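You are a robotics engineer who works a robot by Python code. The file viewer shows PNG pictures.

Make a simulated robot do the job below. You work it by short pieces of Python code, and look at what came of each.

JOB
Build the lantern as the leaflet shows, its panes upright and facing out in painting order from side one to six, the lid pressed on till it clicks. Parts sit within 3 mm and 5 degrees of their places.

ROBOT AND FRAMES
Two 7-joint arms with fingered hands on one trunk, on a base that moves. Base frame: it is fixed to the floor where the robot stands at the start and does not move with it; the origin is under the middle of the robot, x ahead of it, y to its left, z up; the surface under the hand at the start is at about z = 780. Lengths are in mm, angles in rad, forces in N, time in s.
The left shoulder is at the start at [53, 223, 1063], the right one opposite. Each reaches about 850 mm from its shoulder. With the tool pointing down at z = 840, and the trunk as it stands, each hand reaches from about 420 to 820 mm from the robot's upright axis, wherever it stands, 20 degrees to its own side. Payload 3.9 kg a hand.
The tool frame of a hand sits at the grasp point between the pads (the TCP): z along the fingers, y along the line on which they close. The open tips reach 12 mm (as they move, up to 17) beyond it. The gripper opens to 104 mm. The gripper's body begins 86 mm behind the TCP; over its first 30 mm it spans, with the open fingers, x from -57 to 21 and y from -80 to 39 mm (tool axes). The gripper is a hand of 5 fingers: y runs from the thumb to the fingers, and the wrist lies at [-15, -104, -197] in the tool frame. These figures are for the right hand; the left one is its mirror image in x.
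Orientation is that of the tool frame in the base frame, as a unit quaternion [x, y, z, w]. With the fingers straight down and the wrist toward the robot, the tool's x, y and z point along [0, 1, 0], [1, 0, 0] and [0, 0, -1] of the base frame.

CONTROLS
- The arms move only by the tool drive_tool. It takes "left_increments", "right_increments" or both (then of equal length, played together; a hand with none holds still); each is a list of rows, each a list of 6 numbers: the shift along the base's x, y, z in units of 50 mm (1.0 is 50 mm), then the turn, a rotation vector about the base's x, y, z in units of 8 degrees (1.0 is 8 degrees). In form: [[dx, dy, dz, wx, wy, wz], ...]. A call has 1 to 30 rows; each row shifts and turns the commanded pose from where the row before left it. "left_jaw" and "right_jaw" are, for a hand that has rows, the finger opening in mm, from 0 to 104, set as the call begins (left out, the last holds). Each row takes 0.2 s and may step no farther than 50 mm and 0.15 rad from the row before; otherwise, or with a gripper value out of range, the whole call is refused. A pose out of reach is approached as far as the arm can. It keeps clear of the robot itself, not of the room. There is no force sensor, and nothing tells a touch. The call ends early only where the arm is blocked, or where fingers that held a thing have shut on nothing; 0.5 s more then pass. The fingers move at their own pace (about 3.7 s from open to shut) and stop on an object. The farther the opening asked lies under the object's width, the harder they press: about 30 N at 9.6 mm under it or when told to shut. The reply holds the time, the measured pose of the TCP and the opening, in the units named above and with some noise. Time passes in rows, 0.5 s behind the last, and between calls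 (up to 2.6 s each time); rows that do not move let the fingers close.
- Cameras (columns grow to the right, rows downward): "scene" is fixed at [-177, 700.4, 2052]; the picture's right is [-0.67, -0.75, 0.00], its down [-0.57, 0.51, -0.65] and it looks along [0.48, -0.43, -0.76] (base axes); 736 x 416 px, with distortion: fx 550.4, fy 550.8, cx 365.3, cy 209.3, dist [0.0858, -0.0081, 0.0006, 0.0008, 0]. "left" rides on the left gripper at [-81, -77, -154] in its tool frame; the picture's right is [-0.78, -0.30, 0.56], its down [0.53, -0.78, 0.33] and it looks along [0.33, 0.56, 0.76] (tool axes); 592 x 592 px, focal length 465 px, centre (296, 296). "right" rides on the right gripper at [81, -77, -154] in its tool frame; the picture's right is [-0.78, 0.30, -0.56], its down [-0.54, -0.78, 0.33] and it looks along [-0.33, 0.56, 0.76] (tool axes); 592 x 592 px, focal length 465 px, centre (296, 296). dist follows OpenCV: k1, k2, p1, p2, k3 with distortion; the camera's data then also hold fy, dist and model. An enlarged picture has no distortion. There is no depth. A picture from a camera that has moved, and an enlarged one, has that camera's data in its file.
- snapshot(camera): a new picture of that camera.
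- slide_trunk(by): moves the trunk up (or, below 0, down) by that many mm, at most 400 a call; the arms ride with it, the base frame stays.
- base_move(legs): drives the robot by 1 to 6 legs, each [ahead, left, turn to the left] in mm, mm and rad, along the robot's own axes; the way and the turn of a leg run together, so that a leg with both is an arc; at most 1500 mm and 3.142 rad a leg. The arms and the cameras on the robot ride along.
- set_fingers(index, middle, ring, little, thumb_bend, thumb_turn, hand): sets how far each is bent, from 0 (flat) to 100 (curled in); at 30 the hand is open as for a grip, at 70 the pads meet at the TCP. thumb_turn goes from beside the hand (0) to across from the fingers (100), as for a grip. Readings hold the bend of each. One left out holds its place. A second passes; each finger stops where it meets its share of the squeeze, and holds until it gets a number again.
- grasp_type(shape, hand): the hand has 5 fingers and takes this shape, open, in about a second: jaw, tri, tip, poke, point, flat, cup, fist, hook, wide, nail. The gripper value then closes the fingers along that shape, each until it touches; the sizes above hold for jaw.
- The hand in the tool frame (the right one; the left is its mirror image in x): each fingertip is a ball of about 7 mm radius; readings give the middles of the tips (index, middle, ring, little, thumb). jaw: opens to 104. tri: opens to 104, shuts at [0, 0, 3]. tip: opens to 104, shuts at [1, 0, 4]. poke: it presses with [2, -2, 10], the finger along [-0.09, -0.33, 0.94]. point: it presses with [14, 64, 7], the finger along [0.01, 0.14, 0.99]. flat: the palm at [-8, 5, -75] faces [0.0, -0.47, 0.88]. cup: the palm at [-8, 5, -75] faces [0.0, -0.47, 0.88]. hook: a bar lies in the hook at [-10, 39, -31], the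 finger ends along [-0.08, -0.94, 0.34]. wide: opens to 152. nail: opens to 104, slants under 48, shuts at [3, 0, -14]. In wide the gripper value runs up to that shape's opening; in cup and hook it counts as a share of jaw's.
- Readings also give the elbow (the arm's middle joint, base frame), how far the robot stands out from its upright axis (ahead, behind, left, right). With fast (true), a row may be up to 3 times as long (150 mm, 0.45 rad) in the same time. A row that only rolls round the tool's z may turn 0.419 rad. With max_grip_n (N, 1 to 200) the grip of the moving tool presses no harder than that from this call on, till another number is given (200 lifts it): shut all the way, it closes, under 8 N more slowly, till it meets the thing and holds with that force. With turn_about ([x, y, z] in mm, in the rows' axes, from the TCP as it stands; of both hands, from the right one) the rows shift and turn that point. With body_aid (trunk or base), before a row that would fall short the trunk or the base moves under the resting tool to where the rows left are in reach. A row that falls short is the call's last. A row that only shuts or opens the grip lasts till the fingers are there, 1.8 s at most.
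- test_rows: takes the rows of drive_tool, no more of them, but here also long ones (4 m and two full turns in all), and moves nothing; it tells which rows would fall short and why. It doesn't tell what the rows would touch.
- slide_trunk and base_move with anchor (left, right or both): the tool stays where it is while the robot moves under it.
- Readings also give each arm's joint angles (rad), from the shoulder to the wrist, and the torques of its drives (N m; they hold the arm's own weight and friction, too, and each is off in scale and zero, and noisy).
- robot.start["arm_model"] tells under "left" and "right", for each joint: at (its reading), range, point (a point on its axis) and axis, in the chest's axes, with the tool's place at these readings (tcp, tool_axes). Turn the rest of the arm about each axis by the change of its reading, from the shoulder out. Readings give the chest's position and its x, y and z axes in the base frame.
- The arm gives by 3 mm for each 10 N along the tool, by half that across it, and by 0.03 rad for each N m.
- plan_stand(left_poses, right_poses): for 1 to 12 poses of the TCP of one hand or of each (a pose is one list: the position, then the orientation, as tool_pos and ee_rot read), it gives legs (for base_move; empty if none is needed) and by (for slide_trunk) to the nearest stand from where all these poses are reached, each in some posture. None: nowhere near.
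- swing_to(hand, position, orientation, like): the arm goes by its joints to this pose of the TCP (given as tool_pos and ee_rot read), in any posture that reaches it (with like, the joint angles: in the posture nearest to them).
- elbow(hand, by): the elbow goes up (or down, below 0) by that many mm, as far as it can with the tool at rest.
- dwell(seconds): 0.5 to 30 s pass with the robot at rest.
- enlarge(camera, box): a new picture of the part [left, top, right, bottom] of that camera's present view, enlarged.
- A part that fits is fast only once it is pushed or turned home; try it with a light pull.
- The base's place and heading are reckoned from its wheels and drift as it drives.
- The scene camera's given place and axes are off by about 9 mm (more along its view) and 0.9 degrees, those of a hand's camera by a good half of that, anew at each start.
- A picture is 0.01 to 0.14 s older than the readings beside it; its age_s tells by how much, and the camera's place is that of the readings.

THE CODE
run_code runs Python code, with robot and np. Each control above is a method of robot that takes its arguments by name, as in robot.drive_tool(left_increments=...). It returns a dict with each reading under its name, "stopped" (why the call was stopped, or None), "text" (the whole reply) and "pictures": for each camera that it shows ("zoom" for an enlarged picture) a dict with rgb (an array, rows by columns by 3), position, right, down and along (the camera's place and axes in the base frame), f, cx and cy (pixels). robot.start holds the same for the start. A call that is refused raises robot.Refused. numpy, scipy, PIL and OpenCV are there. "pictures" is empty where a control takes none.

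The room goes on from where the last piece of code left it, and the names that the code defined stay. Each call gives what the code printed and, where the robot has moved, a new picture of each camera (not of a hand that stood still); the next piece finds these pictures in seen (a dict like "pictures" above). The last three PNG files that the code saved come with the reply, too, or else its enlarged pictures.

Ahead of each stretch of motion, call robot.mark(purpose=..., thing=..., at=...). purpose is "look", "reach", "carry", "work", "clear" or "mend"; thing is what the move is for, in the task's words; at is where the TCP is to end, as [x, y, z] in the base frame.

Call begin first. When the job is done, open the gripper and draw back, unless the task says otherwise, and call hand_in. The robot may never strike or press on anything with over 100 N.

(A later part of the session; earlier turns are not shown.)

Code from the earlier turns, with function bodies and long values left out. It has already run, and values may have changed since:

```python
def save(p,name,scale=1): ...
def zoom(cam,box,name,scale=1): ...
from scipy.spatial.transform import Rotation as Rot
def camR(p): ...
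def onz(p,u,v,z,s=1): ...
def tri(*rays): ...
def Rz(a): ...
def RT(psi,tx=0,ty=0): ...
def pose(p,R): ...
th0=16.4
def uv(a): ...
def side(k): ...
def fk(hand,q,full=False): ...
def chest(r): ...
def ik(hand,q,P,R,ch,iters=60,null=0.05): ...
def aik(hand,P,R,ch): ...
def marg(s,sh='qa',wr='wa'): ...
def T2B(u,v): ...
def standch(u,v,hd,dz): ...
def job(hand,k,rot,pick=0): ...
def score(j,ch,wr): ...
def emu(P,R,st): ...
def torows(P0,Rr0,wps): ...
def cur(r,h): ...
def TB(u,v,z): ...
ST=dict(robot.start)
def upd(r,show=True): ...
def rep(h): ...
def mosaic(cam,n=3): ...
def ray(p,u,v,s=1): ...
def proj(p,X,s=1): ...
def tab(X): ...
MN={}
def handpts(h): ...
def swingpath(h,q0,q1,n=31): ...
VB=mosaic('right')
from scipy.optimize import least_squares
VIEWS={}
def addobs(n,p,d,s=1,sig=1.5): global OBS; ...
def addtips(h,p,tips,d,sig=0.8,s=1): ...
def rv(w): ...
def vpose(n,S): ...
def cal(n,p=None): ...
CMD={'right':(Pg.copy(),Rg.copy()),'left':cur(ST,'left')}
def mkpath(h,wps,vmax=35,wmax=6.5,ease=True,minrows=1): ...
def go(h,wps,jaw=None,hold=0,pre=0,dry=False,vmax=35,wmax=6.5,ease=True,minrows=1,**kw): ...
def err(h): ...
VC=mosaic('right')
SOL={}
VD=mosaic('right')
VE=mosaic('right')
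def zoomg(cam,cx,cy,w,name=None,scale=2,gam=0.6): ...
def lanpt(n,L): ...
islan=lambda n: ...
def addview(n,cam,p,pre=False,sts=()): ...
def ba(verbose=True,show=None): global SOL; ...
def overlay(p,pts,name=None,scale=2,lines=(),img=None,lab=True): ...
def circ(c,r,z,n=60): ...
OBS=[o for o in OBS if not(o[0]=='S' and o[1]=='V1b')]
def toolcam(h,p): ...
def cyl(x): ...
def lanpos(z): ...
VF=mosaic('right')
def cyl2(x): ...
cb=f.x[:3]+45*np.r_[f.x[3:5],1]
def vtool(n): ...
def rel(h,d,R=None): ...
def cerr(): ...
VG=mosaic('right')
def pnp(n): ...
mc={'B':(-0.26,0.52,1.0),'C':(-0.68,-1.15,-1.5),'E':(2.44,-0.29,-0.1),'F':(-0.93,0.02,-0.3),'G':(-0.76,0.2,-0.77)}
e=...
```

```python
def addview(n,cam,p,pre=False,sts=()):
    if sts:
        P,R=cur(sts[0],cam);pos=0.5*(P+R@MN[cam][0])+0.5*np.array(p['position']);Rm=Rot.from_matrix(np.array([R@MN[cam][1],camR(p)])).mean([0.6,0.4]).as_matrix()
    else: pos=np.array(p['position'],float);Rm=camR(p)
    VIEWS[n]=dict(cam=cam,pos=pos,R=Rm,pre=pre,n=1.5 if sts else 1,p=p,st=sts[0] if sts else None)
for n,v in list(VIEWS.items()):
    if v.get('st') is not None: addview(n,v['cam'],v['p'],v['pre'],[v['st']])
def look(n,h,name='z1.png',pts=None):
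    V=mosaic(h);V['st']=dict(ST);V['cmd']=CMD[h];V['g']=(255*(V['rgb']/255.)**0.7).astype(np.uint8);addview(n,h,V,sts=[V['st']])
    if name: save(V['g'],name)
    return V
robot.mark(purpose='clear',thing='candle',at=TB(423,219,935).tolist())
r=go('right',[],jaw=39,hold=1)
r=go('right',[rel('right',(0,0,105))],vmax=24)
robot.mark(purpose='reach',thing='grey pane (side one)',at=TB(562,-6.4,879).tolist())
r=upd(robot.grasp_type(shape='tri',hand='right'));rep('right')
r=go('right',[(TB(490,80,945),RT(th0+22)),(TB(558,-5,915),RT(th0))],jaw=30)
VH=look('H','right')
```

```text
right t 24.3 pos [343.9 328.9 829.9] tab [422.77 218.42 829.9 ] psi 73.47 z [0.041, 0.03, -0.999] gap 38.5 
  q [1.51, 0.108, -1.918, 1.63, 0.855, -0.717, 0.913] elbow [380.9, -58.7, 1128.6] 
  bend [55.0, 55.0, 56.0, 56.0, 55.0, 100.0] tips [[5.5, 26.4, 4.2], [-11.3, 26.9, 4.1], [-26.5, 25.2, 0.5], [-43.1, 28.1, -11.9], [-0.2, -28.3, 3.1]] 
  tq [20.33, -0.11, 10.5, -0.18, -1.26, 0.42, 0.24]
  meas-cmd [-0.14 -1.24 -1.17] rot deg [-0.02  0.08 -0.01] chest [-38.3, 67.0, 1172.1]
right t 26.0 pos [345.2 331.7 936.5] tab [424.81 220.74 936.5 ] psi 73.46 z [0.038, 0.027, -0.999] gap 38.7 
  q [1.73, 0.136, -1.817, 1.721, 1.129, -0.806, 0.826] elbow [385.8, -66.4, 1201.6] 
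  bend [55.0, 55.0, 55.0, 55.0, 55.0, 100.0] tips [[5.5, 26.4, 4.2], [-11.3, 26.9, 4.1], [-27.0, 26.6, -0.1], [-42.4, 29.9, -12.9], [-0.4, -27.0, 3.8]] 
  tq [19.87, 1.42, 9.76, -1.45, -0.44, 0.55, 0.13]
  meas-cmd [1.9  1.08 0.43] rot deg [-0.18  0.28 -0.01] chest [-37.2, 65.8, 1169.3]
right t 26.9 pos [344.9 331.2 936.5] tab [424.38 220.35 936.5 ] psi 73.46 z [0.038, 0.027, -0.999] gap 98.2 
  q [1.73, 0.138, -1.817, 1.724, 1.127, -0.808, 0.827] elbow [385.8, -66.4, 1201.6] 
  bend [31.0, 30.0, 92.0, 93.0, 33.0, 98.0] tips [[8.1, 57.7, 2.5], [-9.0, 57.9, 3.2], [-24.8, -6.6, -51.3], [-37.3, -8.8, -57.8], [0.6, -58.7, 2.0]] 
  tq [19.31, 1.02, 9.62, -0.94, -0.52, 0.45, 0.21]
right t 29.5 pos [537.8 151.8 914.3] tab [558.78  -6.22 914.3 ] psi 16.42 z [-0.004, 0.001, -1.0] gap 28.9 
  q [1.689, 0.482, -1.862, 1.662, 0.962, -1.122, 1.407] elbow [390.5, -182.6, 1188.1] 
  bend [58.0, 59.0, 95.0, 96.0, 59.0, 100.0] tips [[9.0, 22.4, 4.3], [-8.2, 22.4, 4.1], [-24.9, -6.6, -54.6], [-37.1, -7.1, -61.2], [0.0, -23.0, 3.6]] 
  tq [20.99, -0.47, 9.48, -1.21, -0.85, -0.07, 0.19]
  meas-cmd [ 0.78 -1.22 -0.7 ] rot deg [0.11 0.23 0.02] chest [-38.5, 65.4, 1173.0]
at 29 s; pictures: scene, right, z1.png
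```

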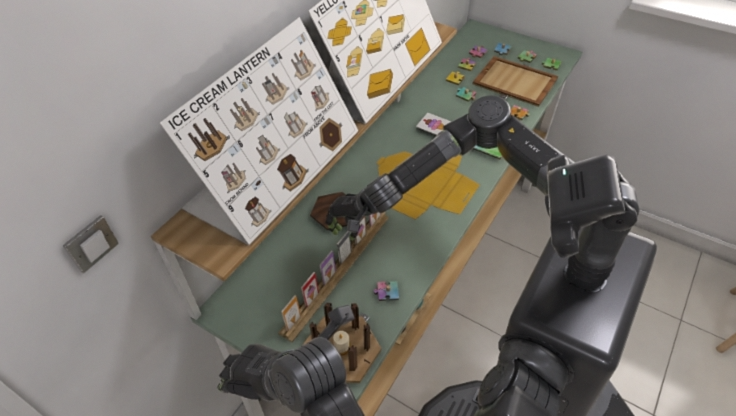

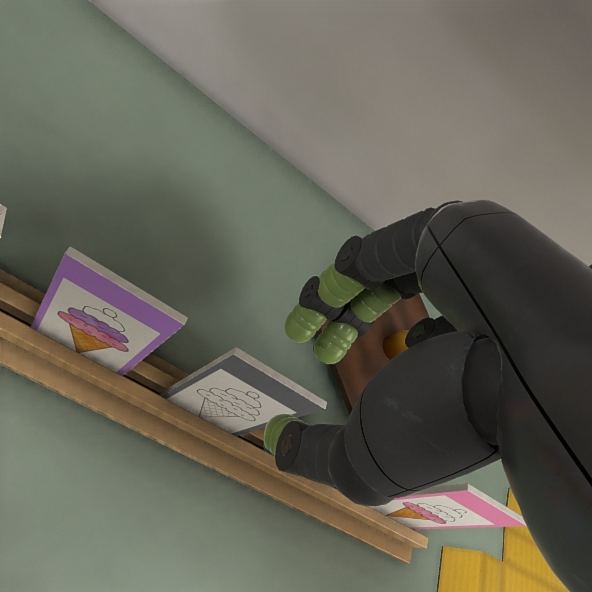

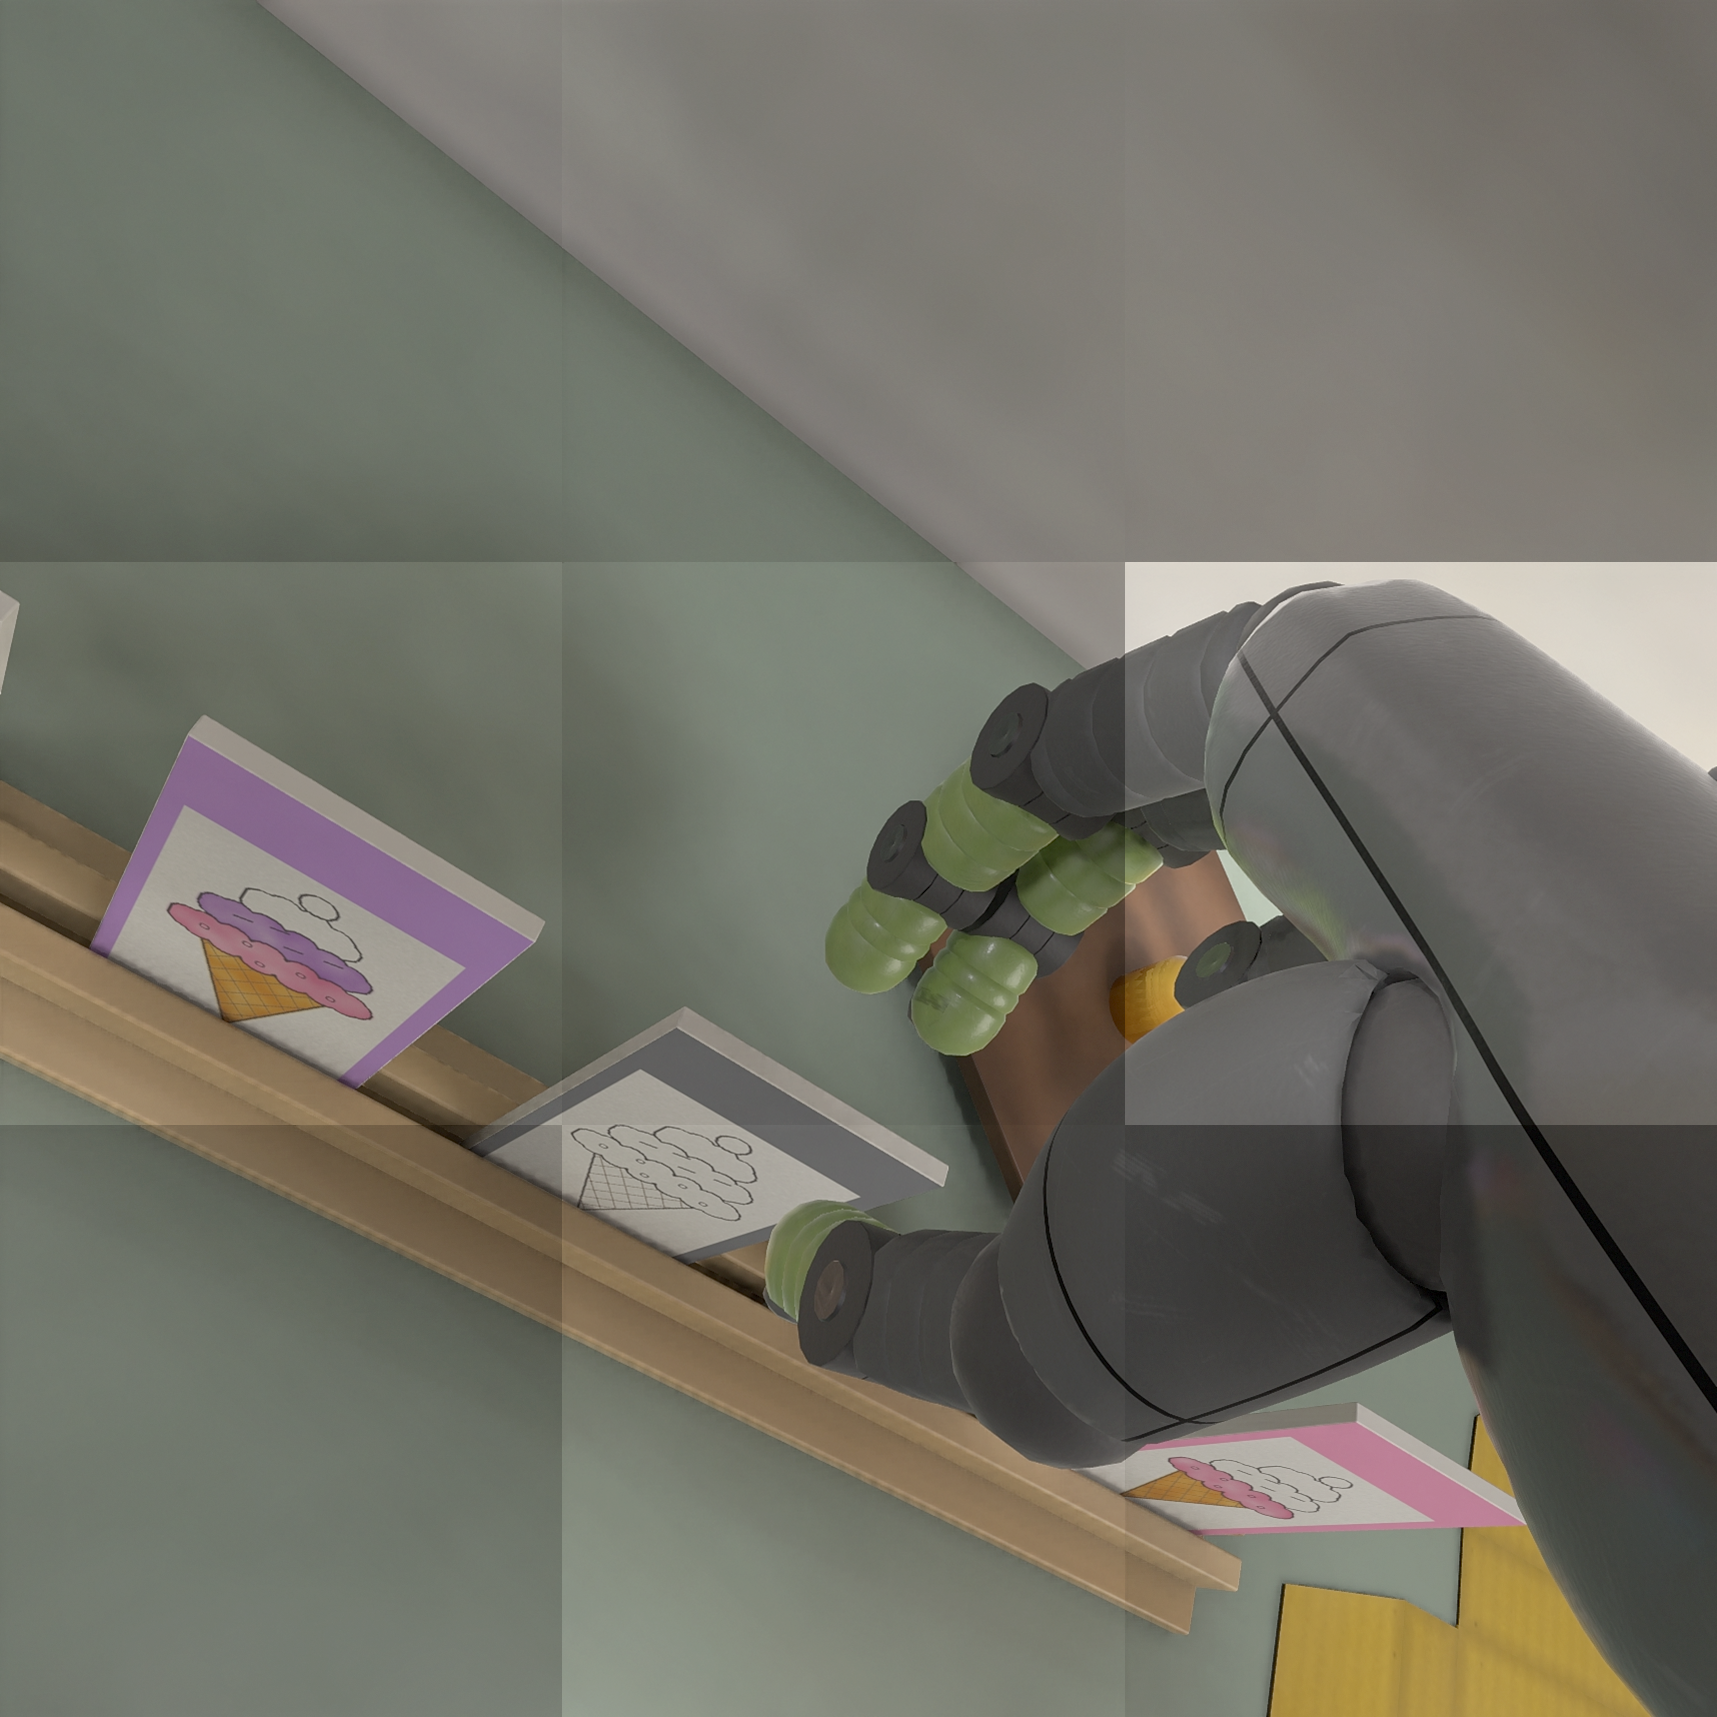

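```python
addobs('H',VH,{'4TL':(188,735),'4TR':(535,942),'4iTL':(184,805),'4iTR':(466,968),'1TL':(676,1027),'1TR':(944,1187),'1iTL':(640,1069),'1iTR':(861,1197),'3TL':(1357,1422),'3iTL':(1291,1437),'3iTR':(1436,1521),'yel':(1284,1583),'4cone':(226,1023),'1cone':(578,1209),'3cone':(1120,1497),'4BL':(204,715),'4BR':(545,922),'1BL':(685,1007),'1BR':(948,1167),'4ch':(319,908),'1ch':(735,1146),'3ch':(1336,1483)},1,1.2)
addobs('B',VB,{'1cone':(514,760),'4cone':(328,605),'3cone':(843,1033),'6cone':(125,433),'5cone':(686,902),'4BL':(349,375),'4BR':(500,509),'1BL':(568,569),'1BR':(704,689),'4ch':(389,499),'1ch':(593,677),'3ch':(940,1001),'5ch':(778,837),'6ch':(163,304)})
addobs('C',VC,{'5cone':(397,696),'3cone':(734,884),'1BR':(263,169),'5ch':(526,515),'3ch':(901,787)})
addobs('E',VE,{'4cone':(1112,1583),'4ch':(1301,1601),'4BL':(1358,1483)})
addtips('right',VH,ST['right_fingertips'],{0:(872,946),1:(958,1010)},0.8)
sd=ba(False,show=r'^[1-6]')
```

```text
cam_right [ 3.56 -2.15  1.19  2.06  1.3   4.12] +- [0.42 0.58 0.76 0.9  0.92 1.78] rms 
cam_left [-0.49 14.31  1.28  4.14 -2.22  2.79] +- [1.19 1.38 1.   2.15 2.04 3.62] rms 
cam_scene [  3.8   -8.8   -4.86   7.78 -11.68   3.8 ] +- [3.11 3.36 3.07 2.55 2.33 1.77] rms 
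pre [ 0.64 -0.28  2.25] +- [0.81 1.42 2.44] rms 
lan [347.62 330.83  16.24 793.97 894.79 896.03  56.01   5.     2.97  23.02  27.45] +- [0.65 0.44 0.11 1.03 0.88 0.87 0.14 0.04 0.02 0.06 0.07] rms 
v_E [-0.39 -0.24 -0.21 -0.54 -1.13  0.01] +-  rms 0.5
v_F [ 0.17  0.07 -0.07 -0.84 -0.67 -0.12] +-  rms 0.46
v_G [ 0.19  0.    0.53 -0.76 -0.07 -0.75] +-  rms 0.49
v_H [-0.28 -0.25 -1.39  6.64 -0.92 -4.15] +-  rms 5.58
  outlier R0 3TL [ 1.27 -8.64]
  outlier A knob [3.  1.2]
  outlier B 3iTR [ 9.97 -1.45]
  outlier H 3TL [-11.62  25.99]
  outlier H 3iTL [-17.91   1.64]
  outlier H yel [ 4.71 -1.82]
  outlier H 3ch [-13.83   1.6 ]
lan centre [426.88 219.23   0.  ]
1BL [569.47  18.64 885.62] [1.03 0.47 1.48]
1BR [569.13 -34.95 885.52] [0.8  0.48 1.06]
1TL [565.75  18.8  885.91] [0.92 0.45 1.3 ]
1TR [565.34 -34.87 886.06] [0.78 0.47 1.05]
1ch [564.07  -8.03 860.17] [0.98 0.53 1.51]
1cone [561.75  -7.52 794.54] [1.06 0.57 1.95]
1iTL [564.82  15.41 867.3 ] [1.01 0.48 1.56]
1iTR [564.52 -30.89 867.18] [0.79 0.48 1.09]
2TL [566.65 255.01 886.72] [1.32 0.59 2.15]
2TR [566.37 201.69 886.27] [1.02 0.51 1.27]
3TL [ 562.18 -142.41  879.3 ] [3.56 0.82 3.71]
3TR [ 556.08 -193.11  885.55] [1.64 1.07 2.29]
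3ch [ 566.46 -172.64  848.11] [1.17 0.76 1.54]
3cone [ 560.52 -166.24  794.25] [1.18 0.75 1.81]
3iTL [ 567.23 -148.31  855.14] [1.07 0.67 1.44]
3iTR [ 568.26 -199.3   857.54] [1.43 1.43 1.76]
4BL [570.25  97.47 885.63] [0.95 0.43 1.17]
4BR [569.54  43.88 885.97] [1.07 0.44 1.59]
4TL [566.33  97.43 886.05] [0.89 0.41 1.1 ]
4TR [565.77  43.93 886.3 ] [0.95 0.42 1.34]
4ch [564.9   70.76 859.89] [0.92 0.42 1.23]
4cone [561.71  71.3  797.17] [0.96 0.48 1.5 ]
4iTL [565.57  94.24 867.13] [0.93 0.43 1.2 ]
4iTR [565.12  47.93 867.29] [0.91 0.43 1.2 ]
5TL [565.16 -60.06 886.65] [0.86 0.48 1.14]
5TR [ 565.51 -114.09  885.8 ] [0.99 0.52 1.26]
5ch [565.59 -87.3  857.95] [2.47 0.61 3.09]
5cone [558.84 -86.39 799.42] [2.61 0.63 4.3 ]
5iTL [564.12 -63.56 867.83] [1.84 0.71 2.33]
5iTR [ 566.14 -110.53  865.29] [3.38 0.53 3.9 ]
6TL [566.27 176.36 886.28] [1.   0.5  1.27]
6TR [566.15 122.78 885.94] [0.97 0.47 1.26]
at 29 s; pictures: none, as the robot has not moved
```

```python
OBS=[(o[0],'n'+o[1])+o[2:] if (o[0]=='H' and o[1][0]=='3') else o for o in OBS]
sd=ba(False,show=r'^[1246]')
c=cal('H');print('pink',tab(onz(c,1357,1422,886.3)),tab(onz(c,1291,1437,867.3)),tab(onz(c,1436,1521,867.3)))
```

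```text
cam_right [ 3.75 -2.23  0.99  2.32  1.07  4.48] +- [0.42 0.57 0.75 0.88 0.91 1.74] rms 
cam_left [-0.73 13.96  1.11  4.26 -2.28  1.86] +- [1.18 1.36 1.01 2.15 2.04 3.55] rms 
cam_scene [  3.7   -8.59  -4.74   7.71 -11.77   3.45] +- [3.09 3.28 3.06 2.5  2.31 1.74] rms 
pre [0.4  0.4  0.69] +- [0.8  1.38 2.34] rms 
lan [347.5  330.74  16.22 794.1  894.96 896.19  56.03   5.01   2.97  23.02  27.46] +- [0.64 0.44 0.11 1.02 0.87 0.87 0.14 0.04 0.02 0.06 0.07] rms 
v_E [-0.37 -0.27 -0.17 -0.23 -1.06 -0.09] +-  rms 0.53
v_F [ 0.19  0.07 -0.06 -0.58 -0.56 -0.2 ] +-  rms 0.46
v_G [ 0.2   0.01  0.54 -0.5   0.05 -0.83] +-  rms 0.49
v_H [-0.3  -0.09 -0.53  0.51 -0.28 -0.21] +-  rms 0.24
lan centre [426.75 219.17   0.  ]
1BL [569.63  18.51 885.58] [1.02 0.47 1.45]
1BR [569.24 -35.16 885.76] [0.77 0.47 1.  ]
1TL [565.71  18.74 886.13] [0.91 0.44 1.27]
1TR [565.34 -35.04 886.35] [0.76 0.46 0.99]
1ch [564.02  -8.26 860.59] [0.97 0.53 1.48]
1cone [561.22  -7.8  795.81] [1.02 0.55 1.84]
1iTL [564.78  15.24 867.52] [0.99 0.48 1.52]
1iTR [564.49 -31.1  867.6 ] [0.77 0.47 1.03]
2TL [566.54 254.93 886.88] [1.32 0.58 2.14]
2TR [566.23 201.6  886.56] [1.02 0.51 1.26]
4BL [569.63  97.57 886.22] [0.93 0.42 1.15]
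4BR [569.6   43.87 885.84] [1.06 0.44 1.57]
4TL [565.79  97.52 886.59] [0.88 0.4  1.09]
4TR [565.72  43.92 886.39] [0.94 0.42 1.33]
4ch [564.46  70.74 860.32] [0.91 0.41 1.22]
4cone [561.1   71.   797.71] [0.95 0.46 1.47]
4iTL [564.97  94.25 867.68] [0.91 0.42 1.19]
4iTR [564.86  47.89 867.6 ] [0.9  0.42 1.19]
6TL [566.11 176.27 886.57] [1.   0.49 1.26]
6TR [565.96 122.71 886.22] [0.97 0.47 1.25]
pink [ 567.2  -139.22  886.3 ] [ 565.89 -143.16  867.3 ] [ 565.81 -189.53  867.3 ]
at 29 s; pictures: none, as the robot has not moved
```

```python
r=go('right',[(TB(563.6,-8.0,895),RT(th0)),(TB(563.6,-8.0,878.8),RT(th0))],vmax=14,jaw=22,hold=1)
r=go('right',[],jaw=0,hold=2,max_grip_n=12)
VI=look('I','right')
```

```text
right t 30.8 pos [543.1 151.6 877.4] tab [563.81  -7.91 877.4 ] psi 16.42 z [-0.004, -0.002, -1.0] gap 23.9 
  q [1.639, 0.464, -1.902, 1.62, 0.904, -1.066, 1.435] elbow [388.2, -177.7, 1169.7] 
  bend [62.0, 62.0, 95.0, 96.0, 61.0, 100.0] tips [[8.8, 18.1, 4.6], [-8.9, 17.9, 2.6], [-24.9, -6.6, -54.6], [-36.5, -7.7, -60.8], [-0.4, -19.4, 3.5]] 
  tq [21.27, 0.56, 8.98, -0.18, -0.99, -0.15, 0.26]
  meas-cmd [ 0.21  0.09 -1.4 ] rot deg [-0.05  0.25  0.02] chest [-37.2, 66.6, 1170.3]
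right t 33.0 pos [543.4 151.4 877.6] tab [564.04  -8.18 877.6 ] psi 16.42 z [-0.003, -0.0, -1.0] gap 0.4 
  q [1.639, 0.464, -1.901, 1.62, 0.904, -1.068, 1.436] elbow [388.2, -177.7, 1169.7] 
  bend [70.0, 71.0, 100.0, 100.0, 68.0, 100.0] tips [[9.2, 4.4, 3.5], [-9.4, 4.9, 3.5], [-24.9, -6.8, -62.3], [-36.0, -7.3, -66.5], [0.5, -8.5, 2.8]] 
  tq [21.33, -0.58, 8.84, -0.19, -0.77, -0.03, 0.16]
  meas-cmd [ 0.44 -0.18 -1.2 ] rot deg [0.02 0.16 0.02] chest [-37.1, 66.5, 1170.3]
at 33 s; pictures: scene, right, z1.png
```

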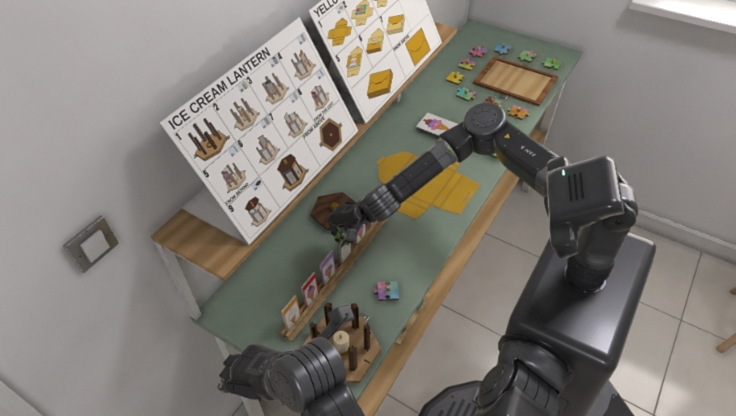

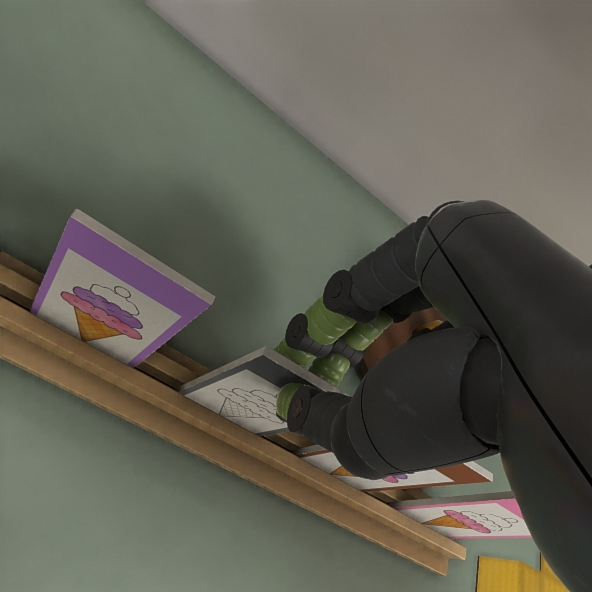

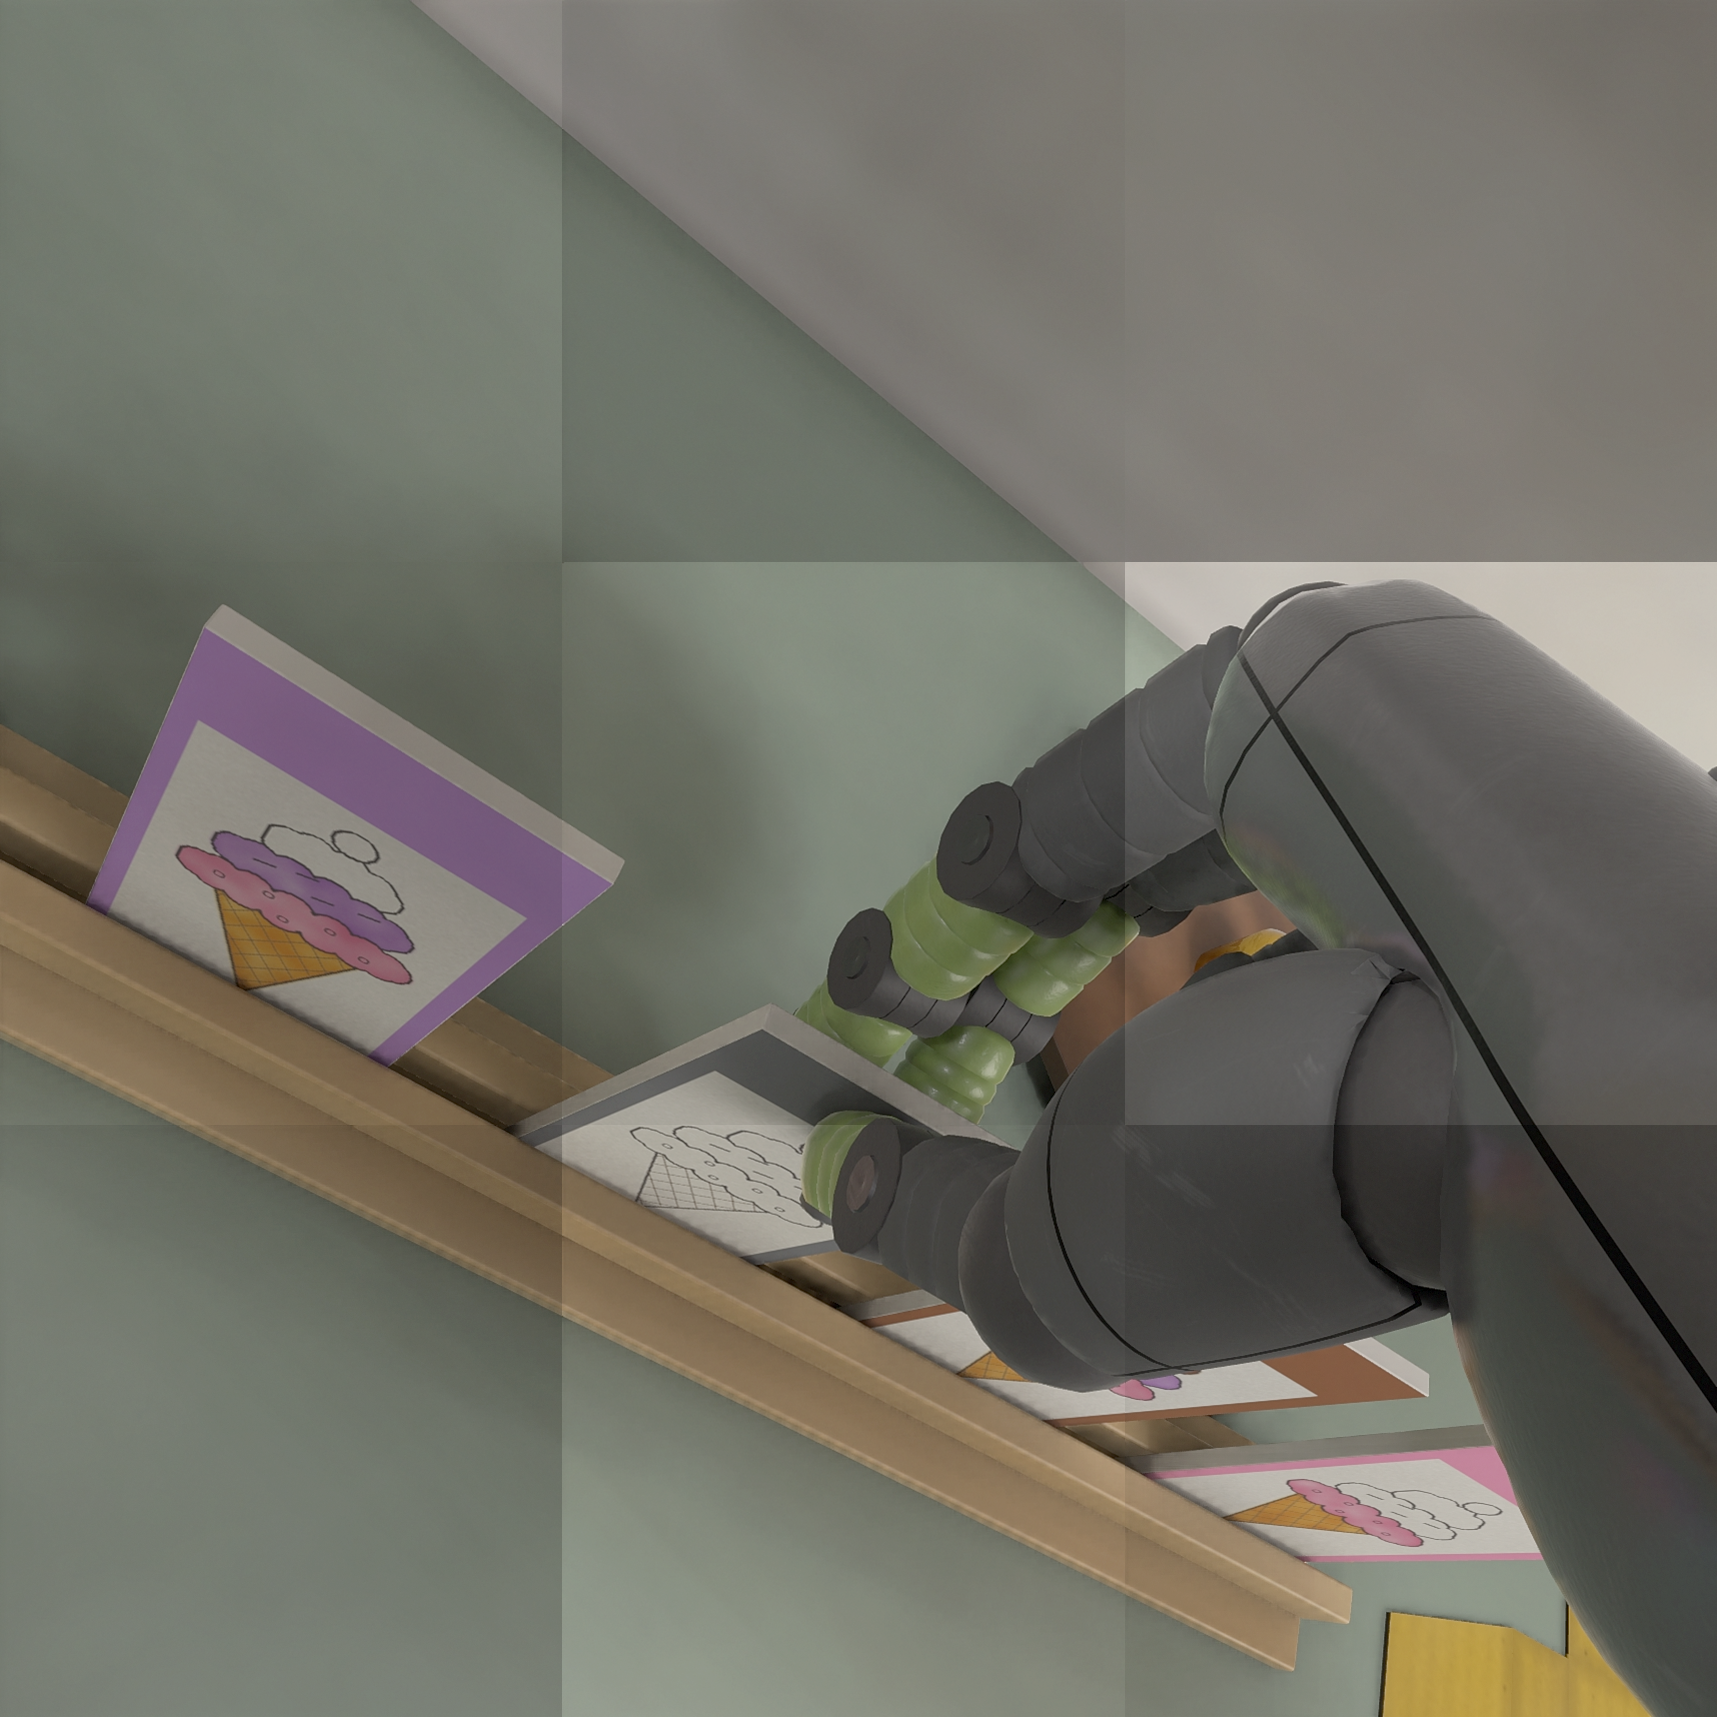

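```python
def slot(k,z):
    L=SOL['lan'];return np.r_[L[:2]+uv(L[2]+180+60*(k-1))*L[6],z]
def Rside(k): return RT(SOL['lan'][2]+60*(k-1))
robot.mark(purpose='carry',thing='grey pane (side one)',at=slot(1,886).tolist())
r=go('right',[(TB(564,-8,908),RT(th0),14),(TB(490,15,975),RT(th0)),(TB(395,125,1014),RT(th0)),(slot(1,1000)+TB(2,0,0),Rside(1))],vmax=32)
VJ=look('J','right')
j1=zoomg('right',215,400,150,'z2.png')
```

```text
right t 36.5 pos [ 295.7  315.  1000. ] tab [ 372.61  218.7  1000.  ] psi 16.26 z [0.0, -0.003, -1.0] gap 0.7 
  q [1.834, -0.115, -1.651, 1.777, 1.152, -1.632, 1.902] elbow [349.2, 10.0, 1240.3] 
  bend [70.0, 70.0, 100.0, 100.0, 68.0, 100.0] tips [[9.2, 4.4, 3.5], [-7.5, 5.7, 3.1], [-25.4, -4.9, -64.9], [-37.7, -5.6, -69.7], [0.0, -9.4, 2.2]] 
  tq [18.0, 3.09, 8.86, -1.38, -1.03, -0.52, 0.22]
  meas-cmd [-0.11 -0.66  0.  ] rot deg [-0.16  0.02  0.04] chest [-38.4, 67.3, 1170.7]
at 37 s; pictures: scene, right, z1.png, z2.png
```

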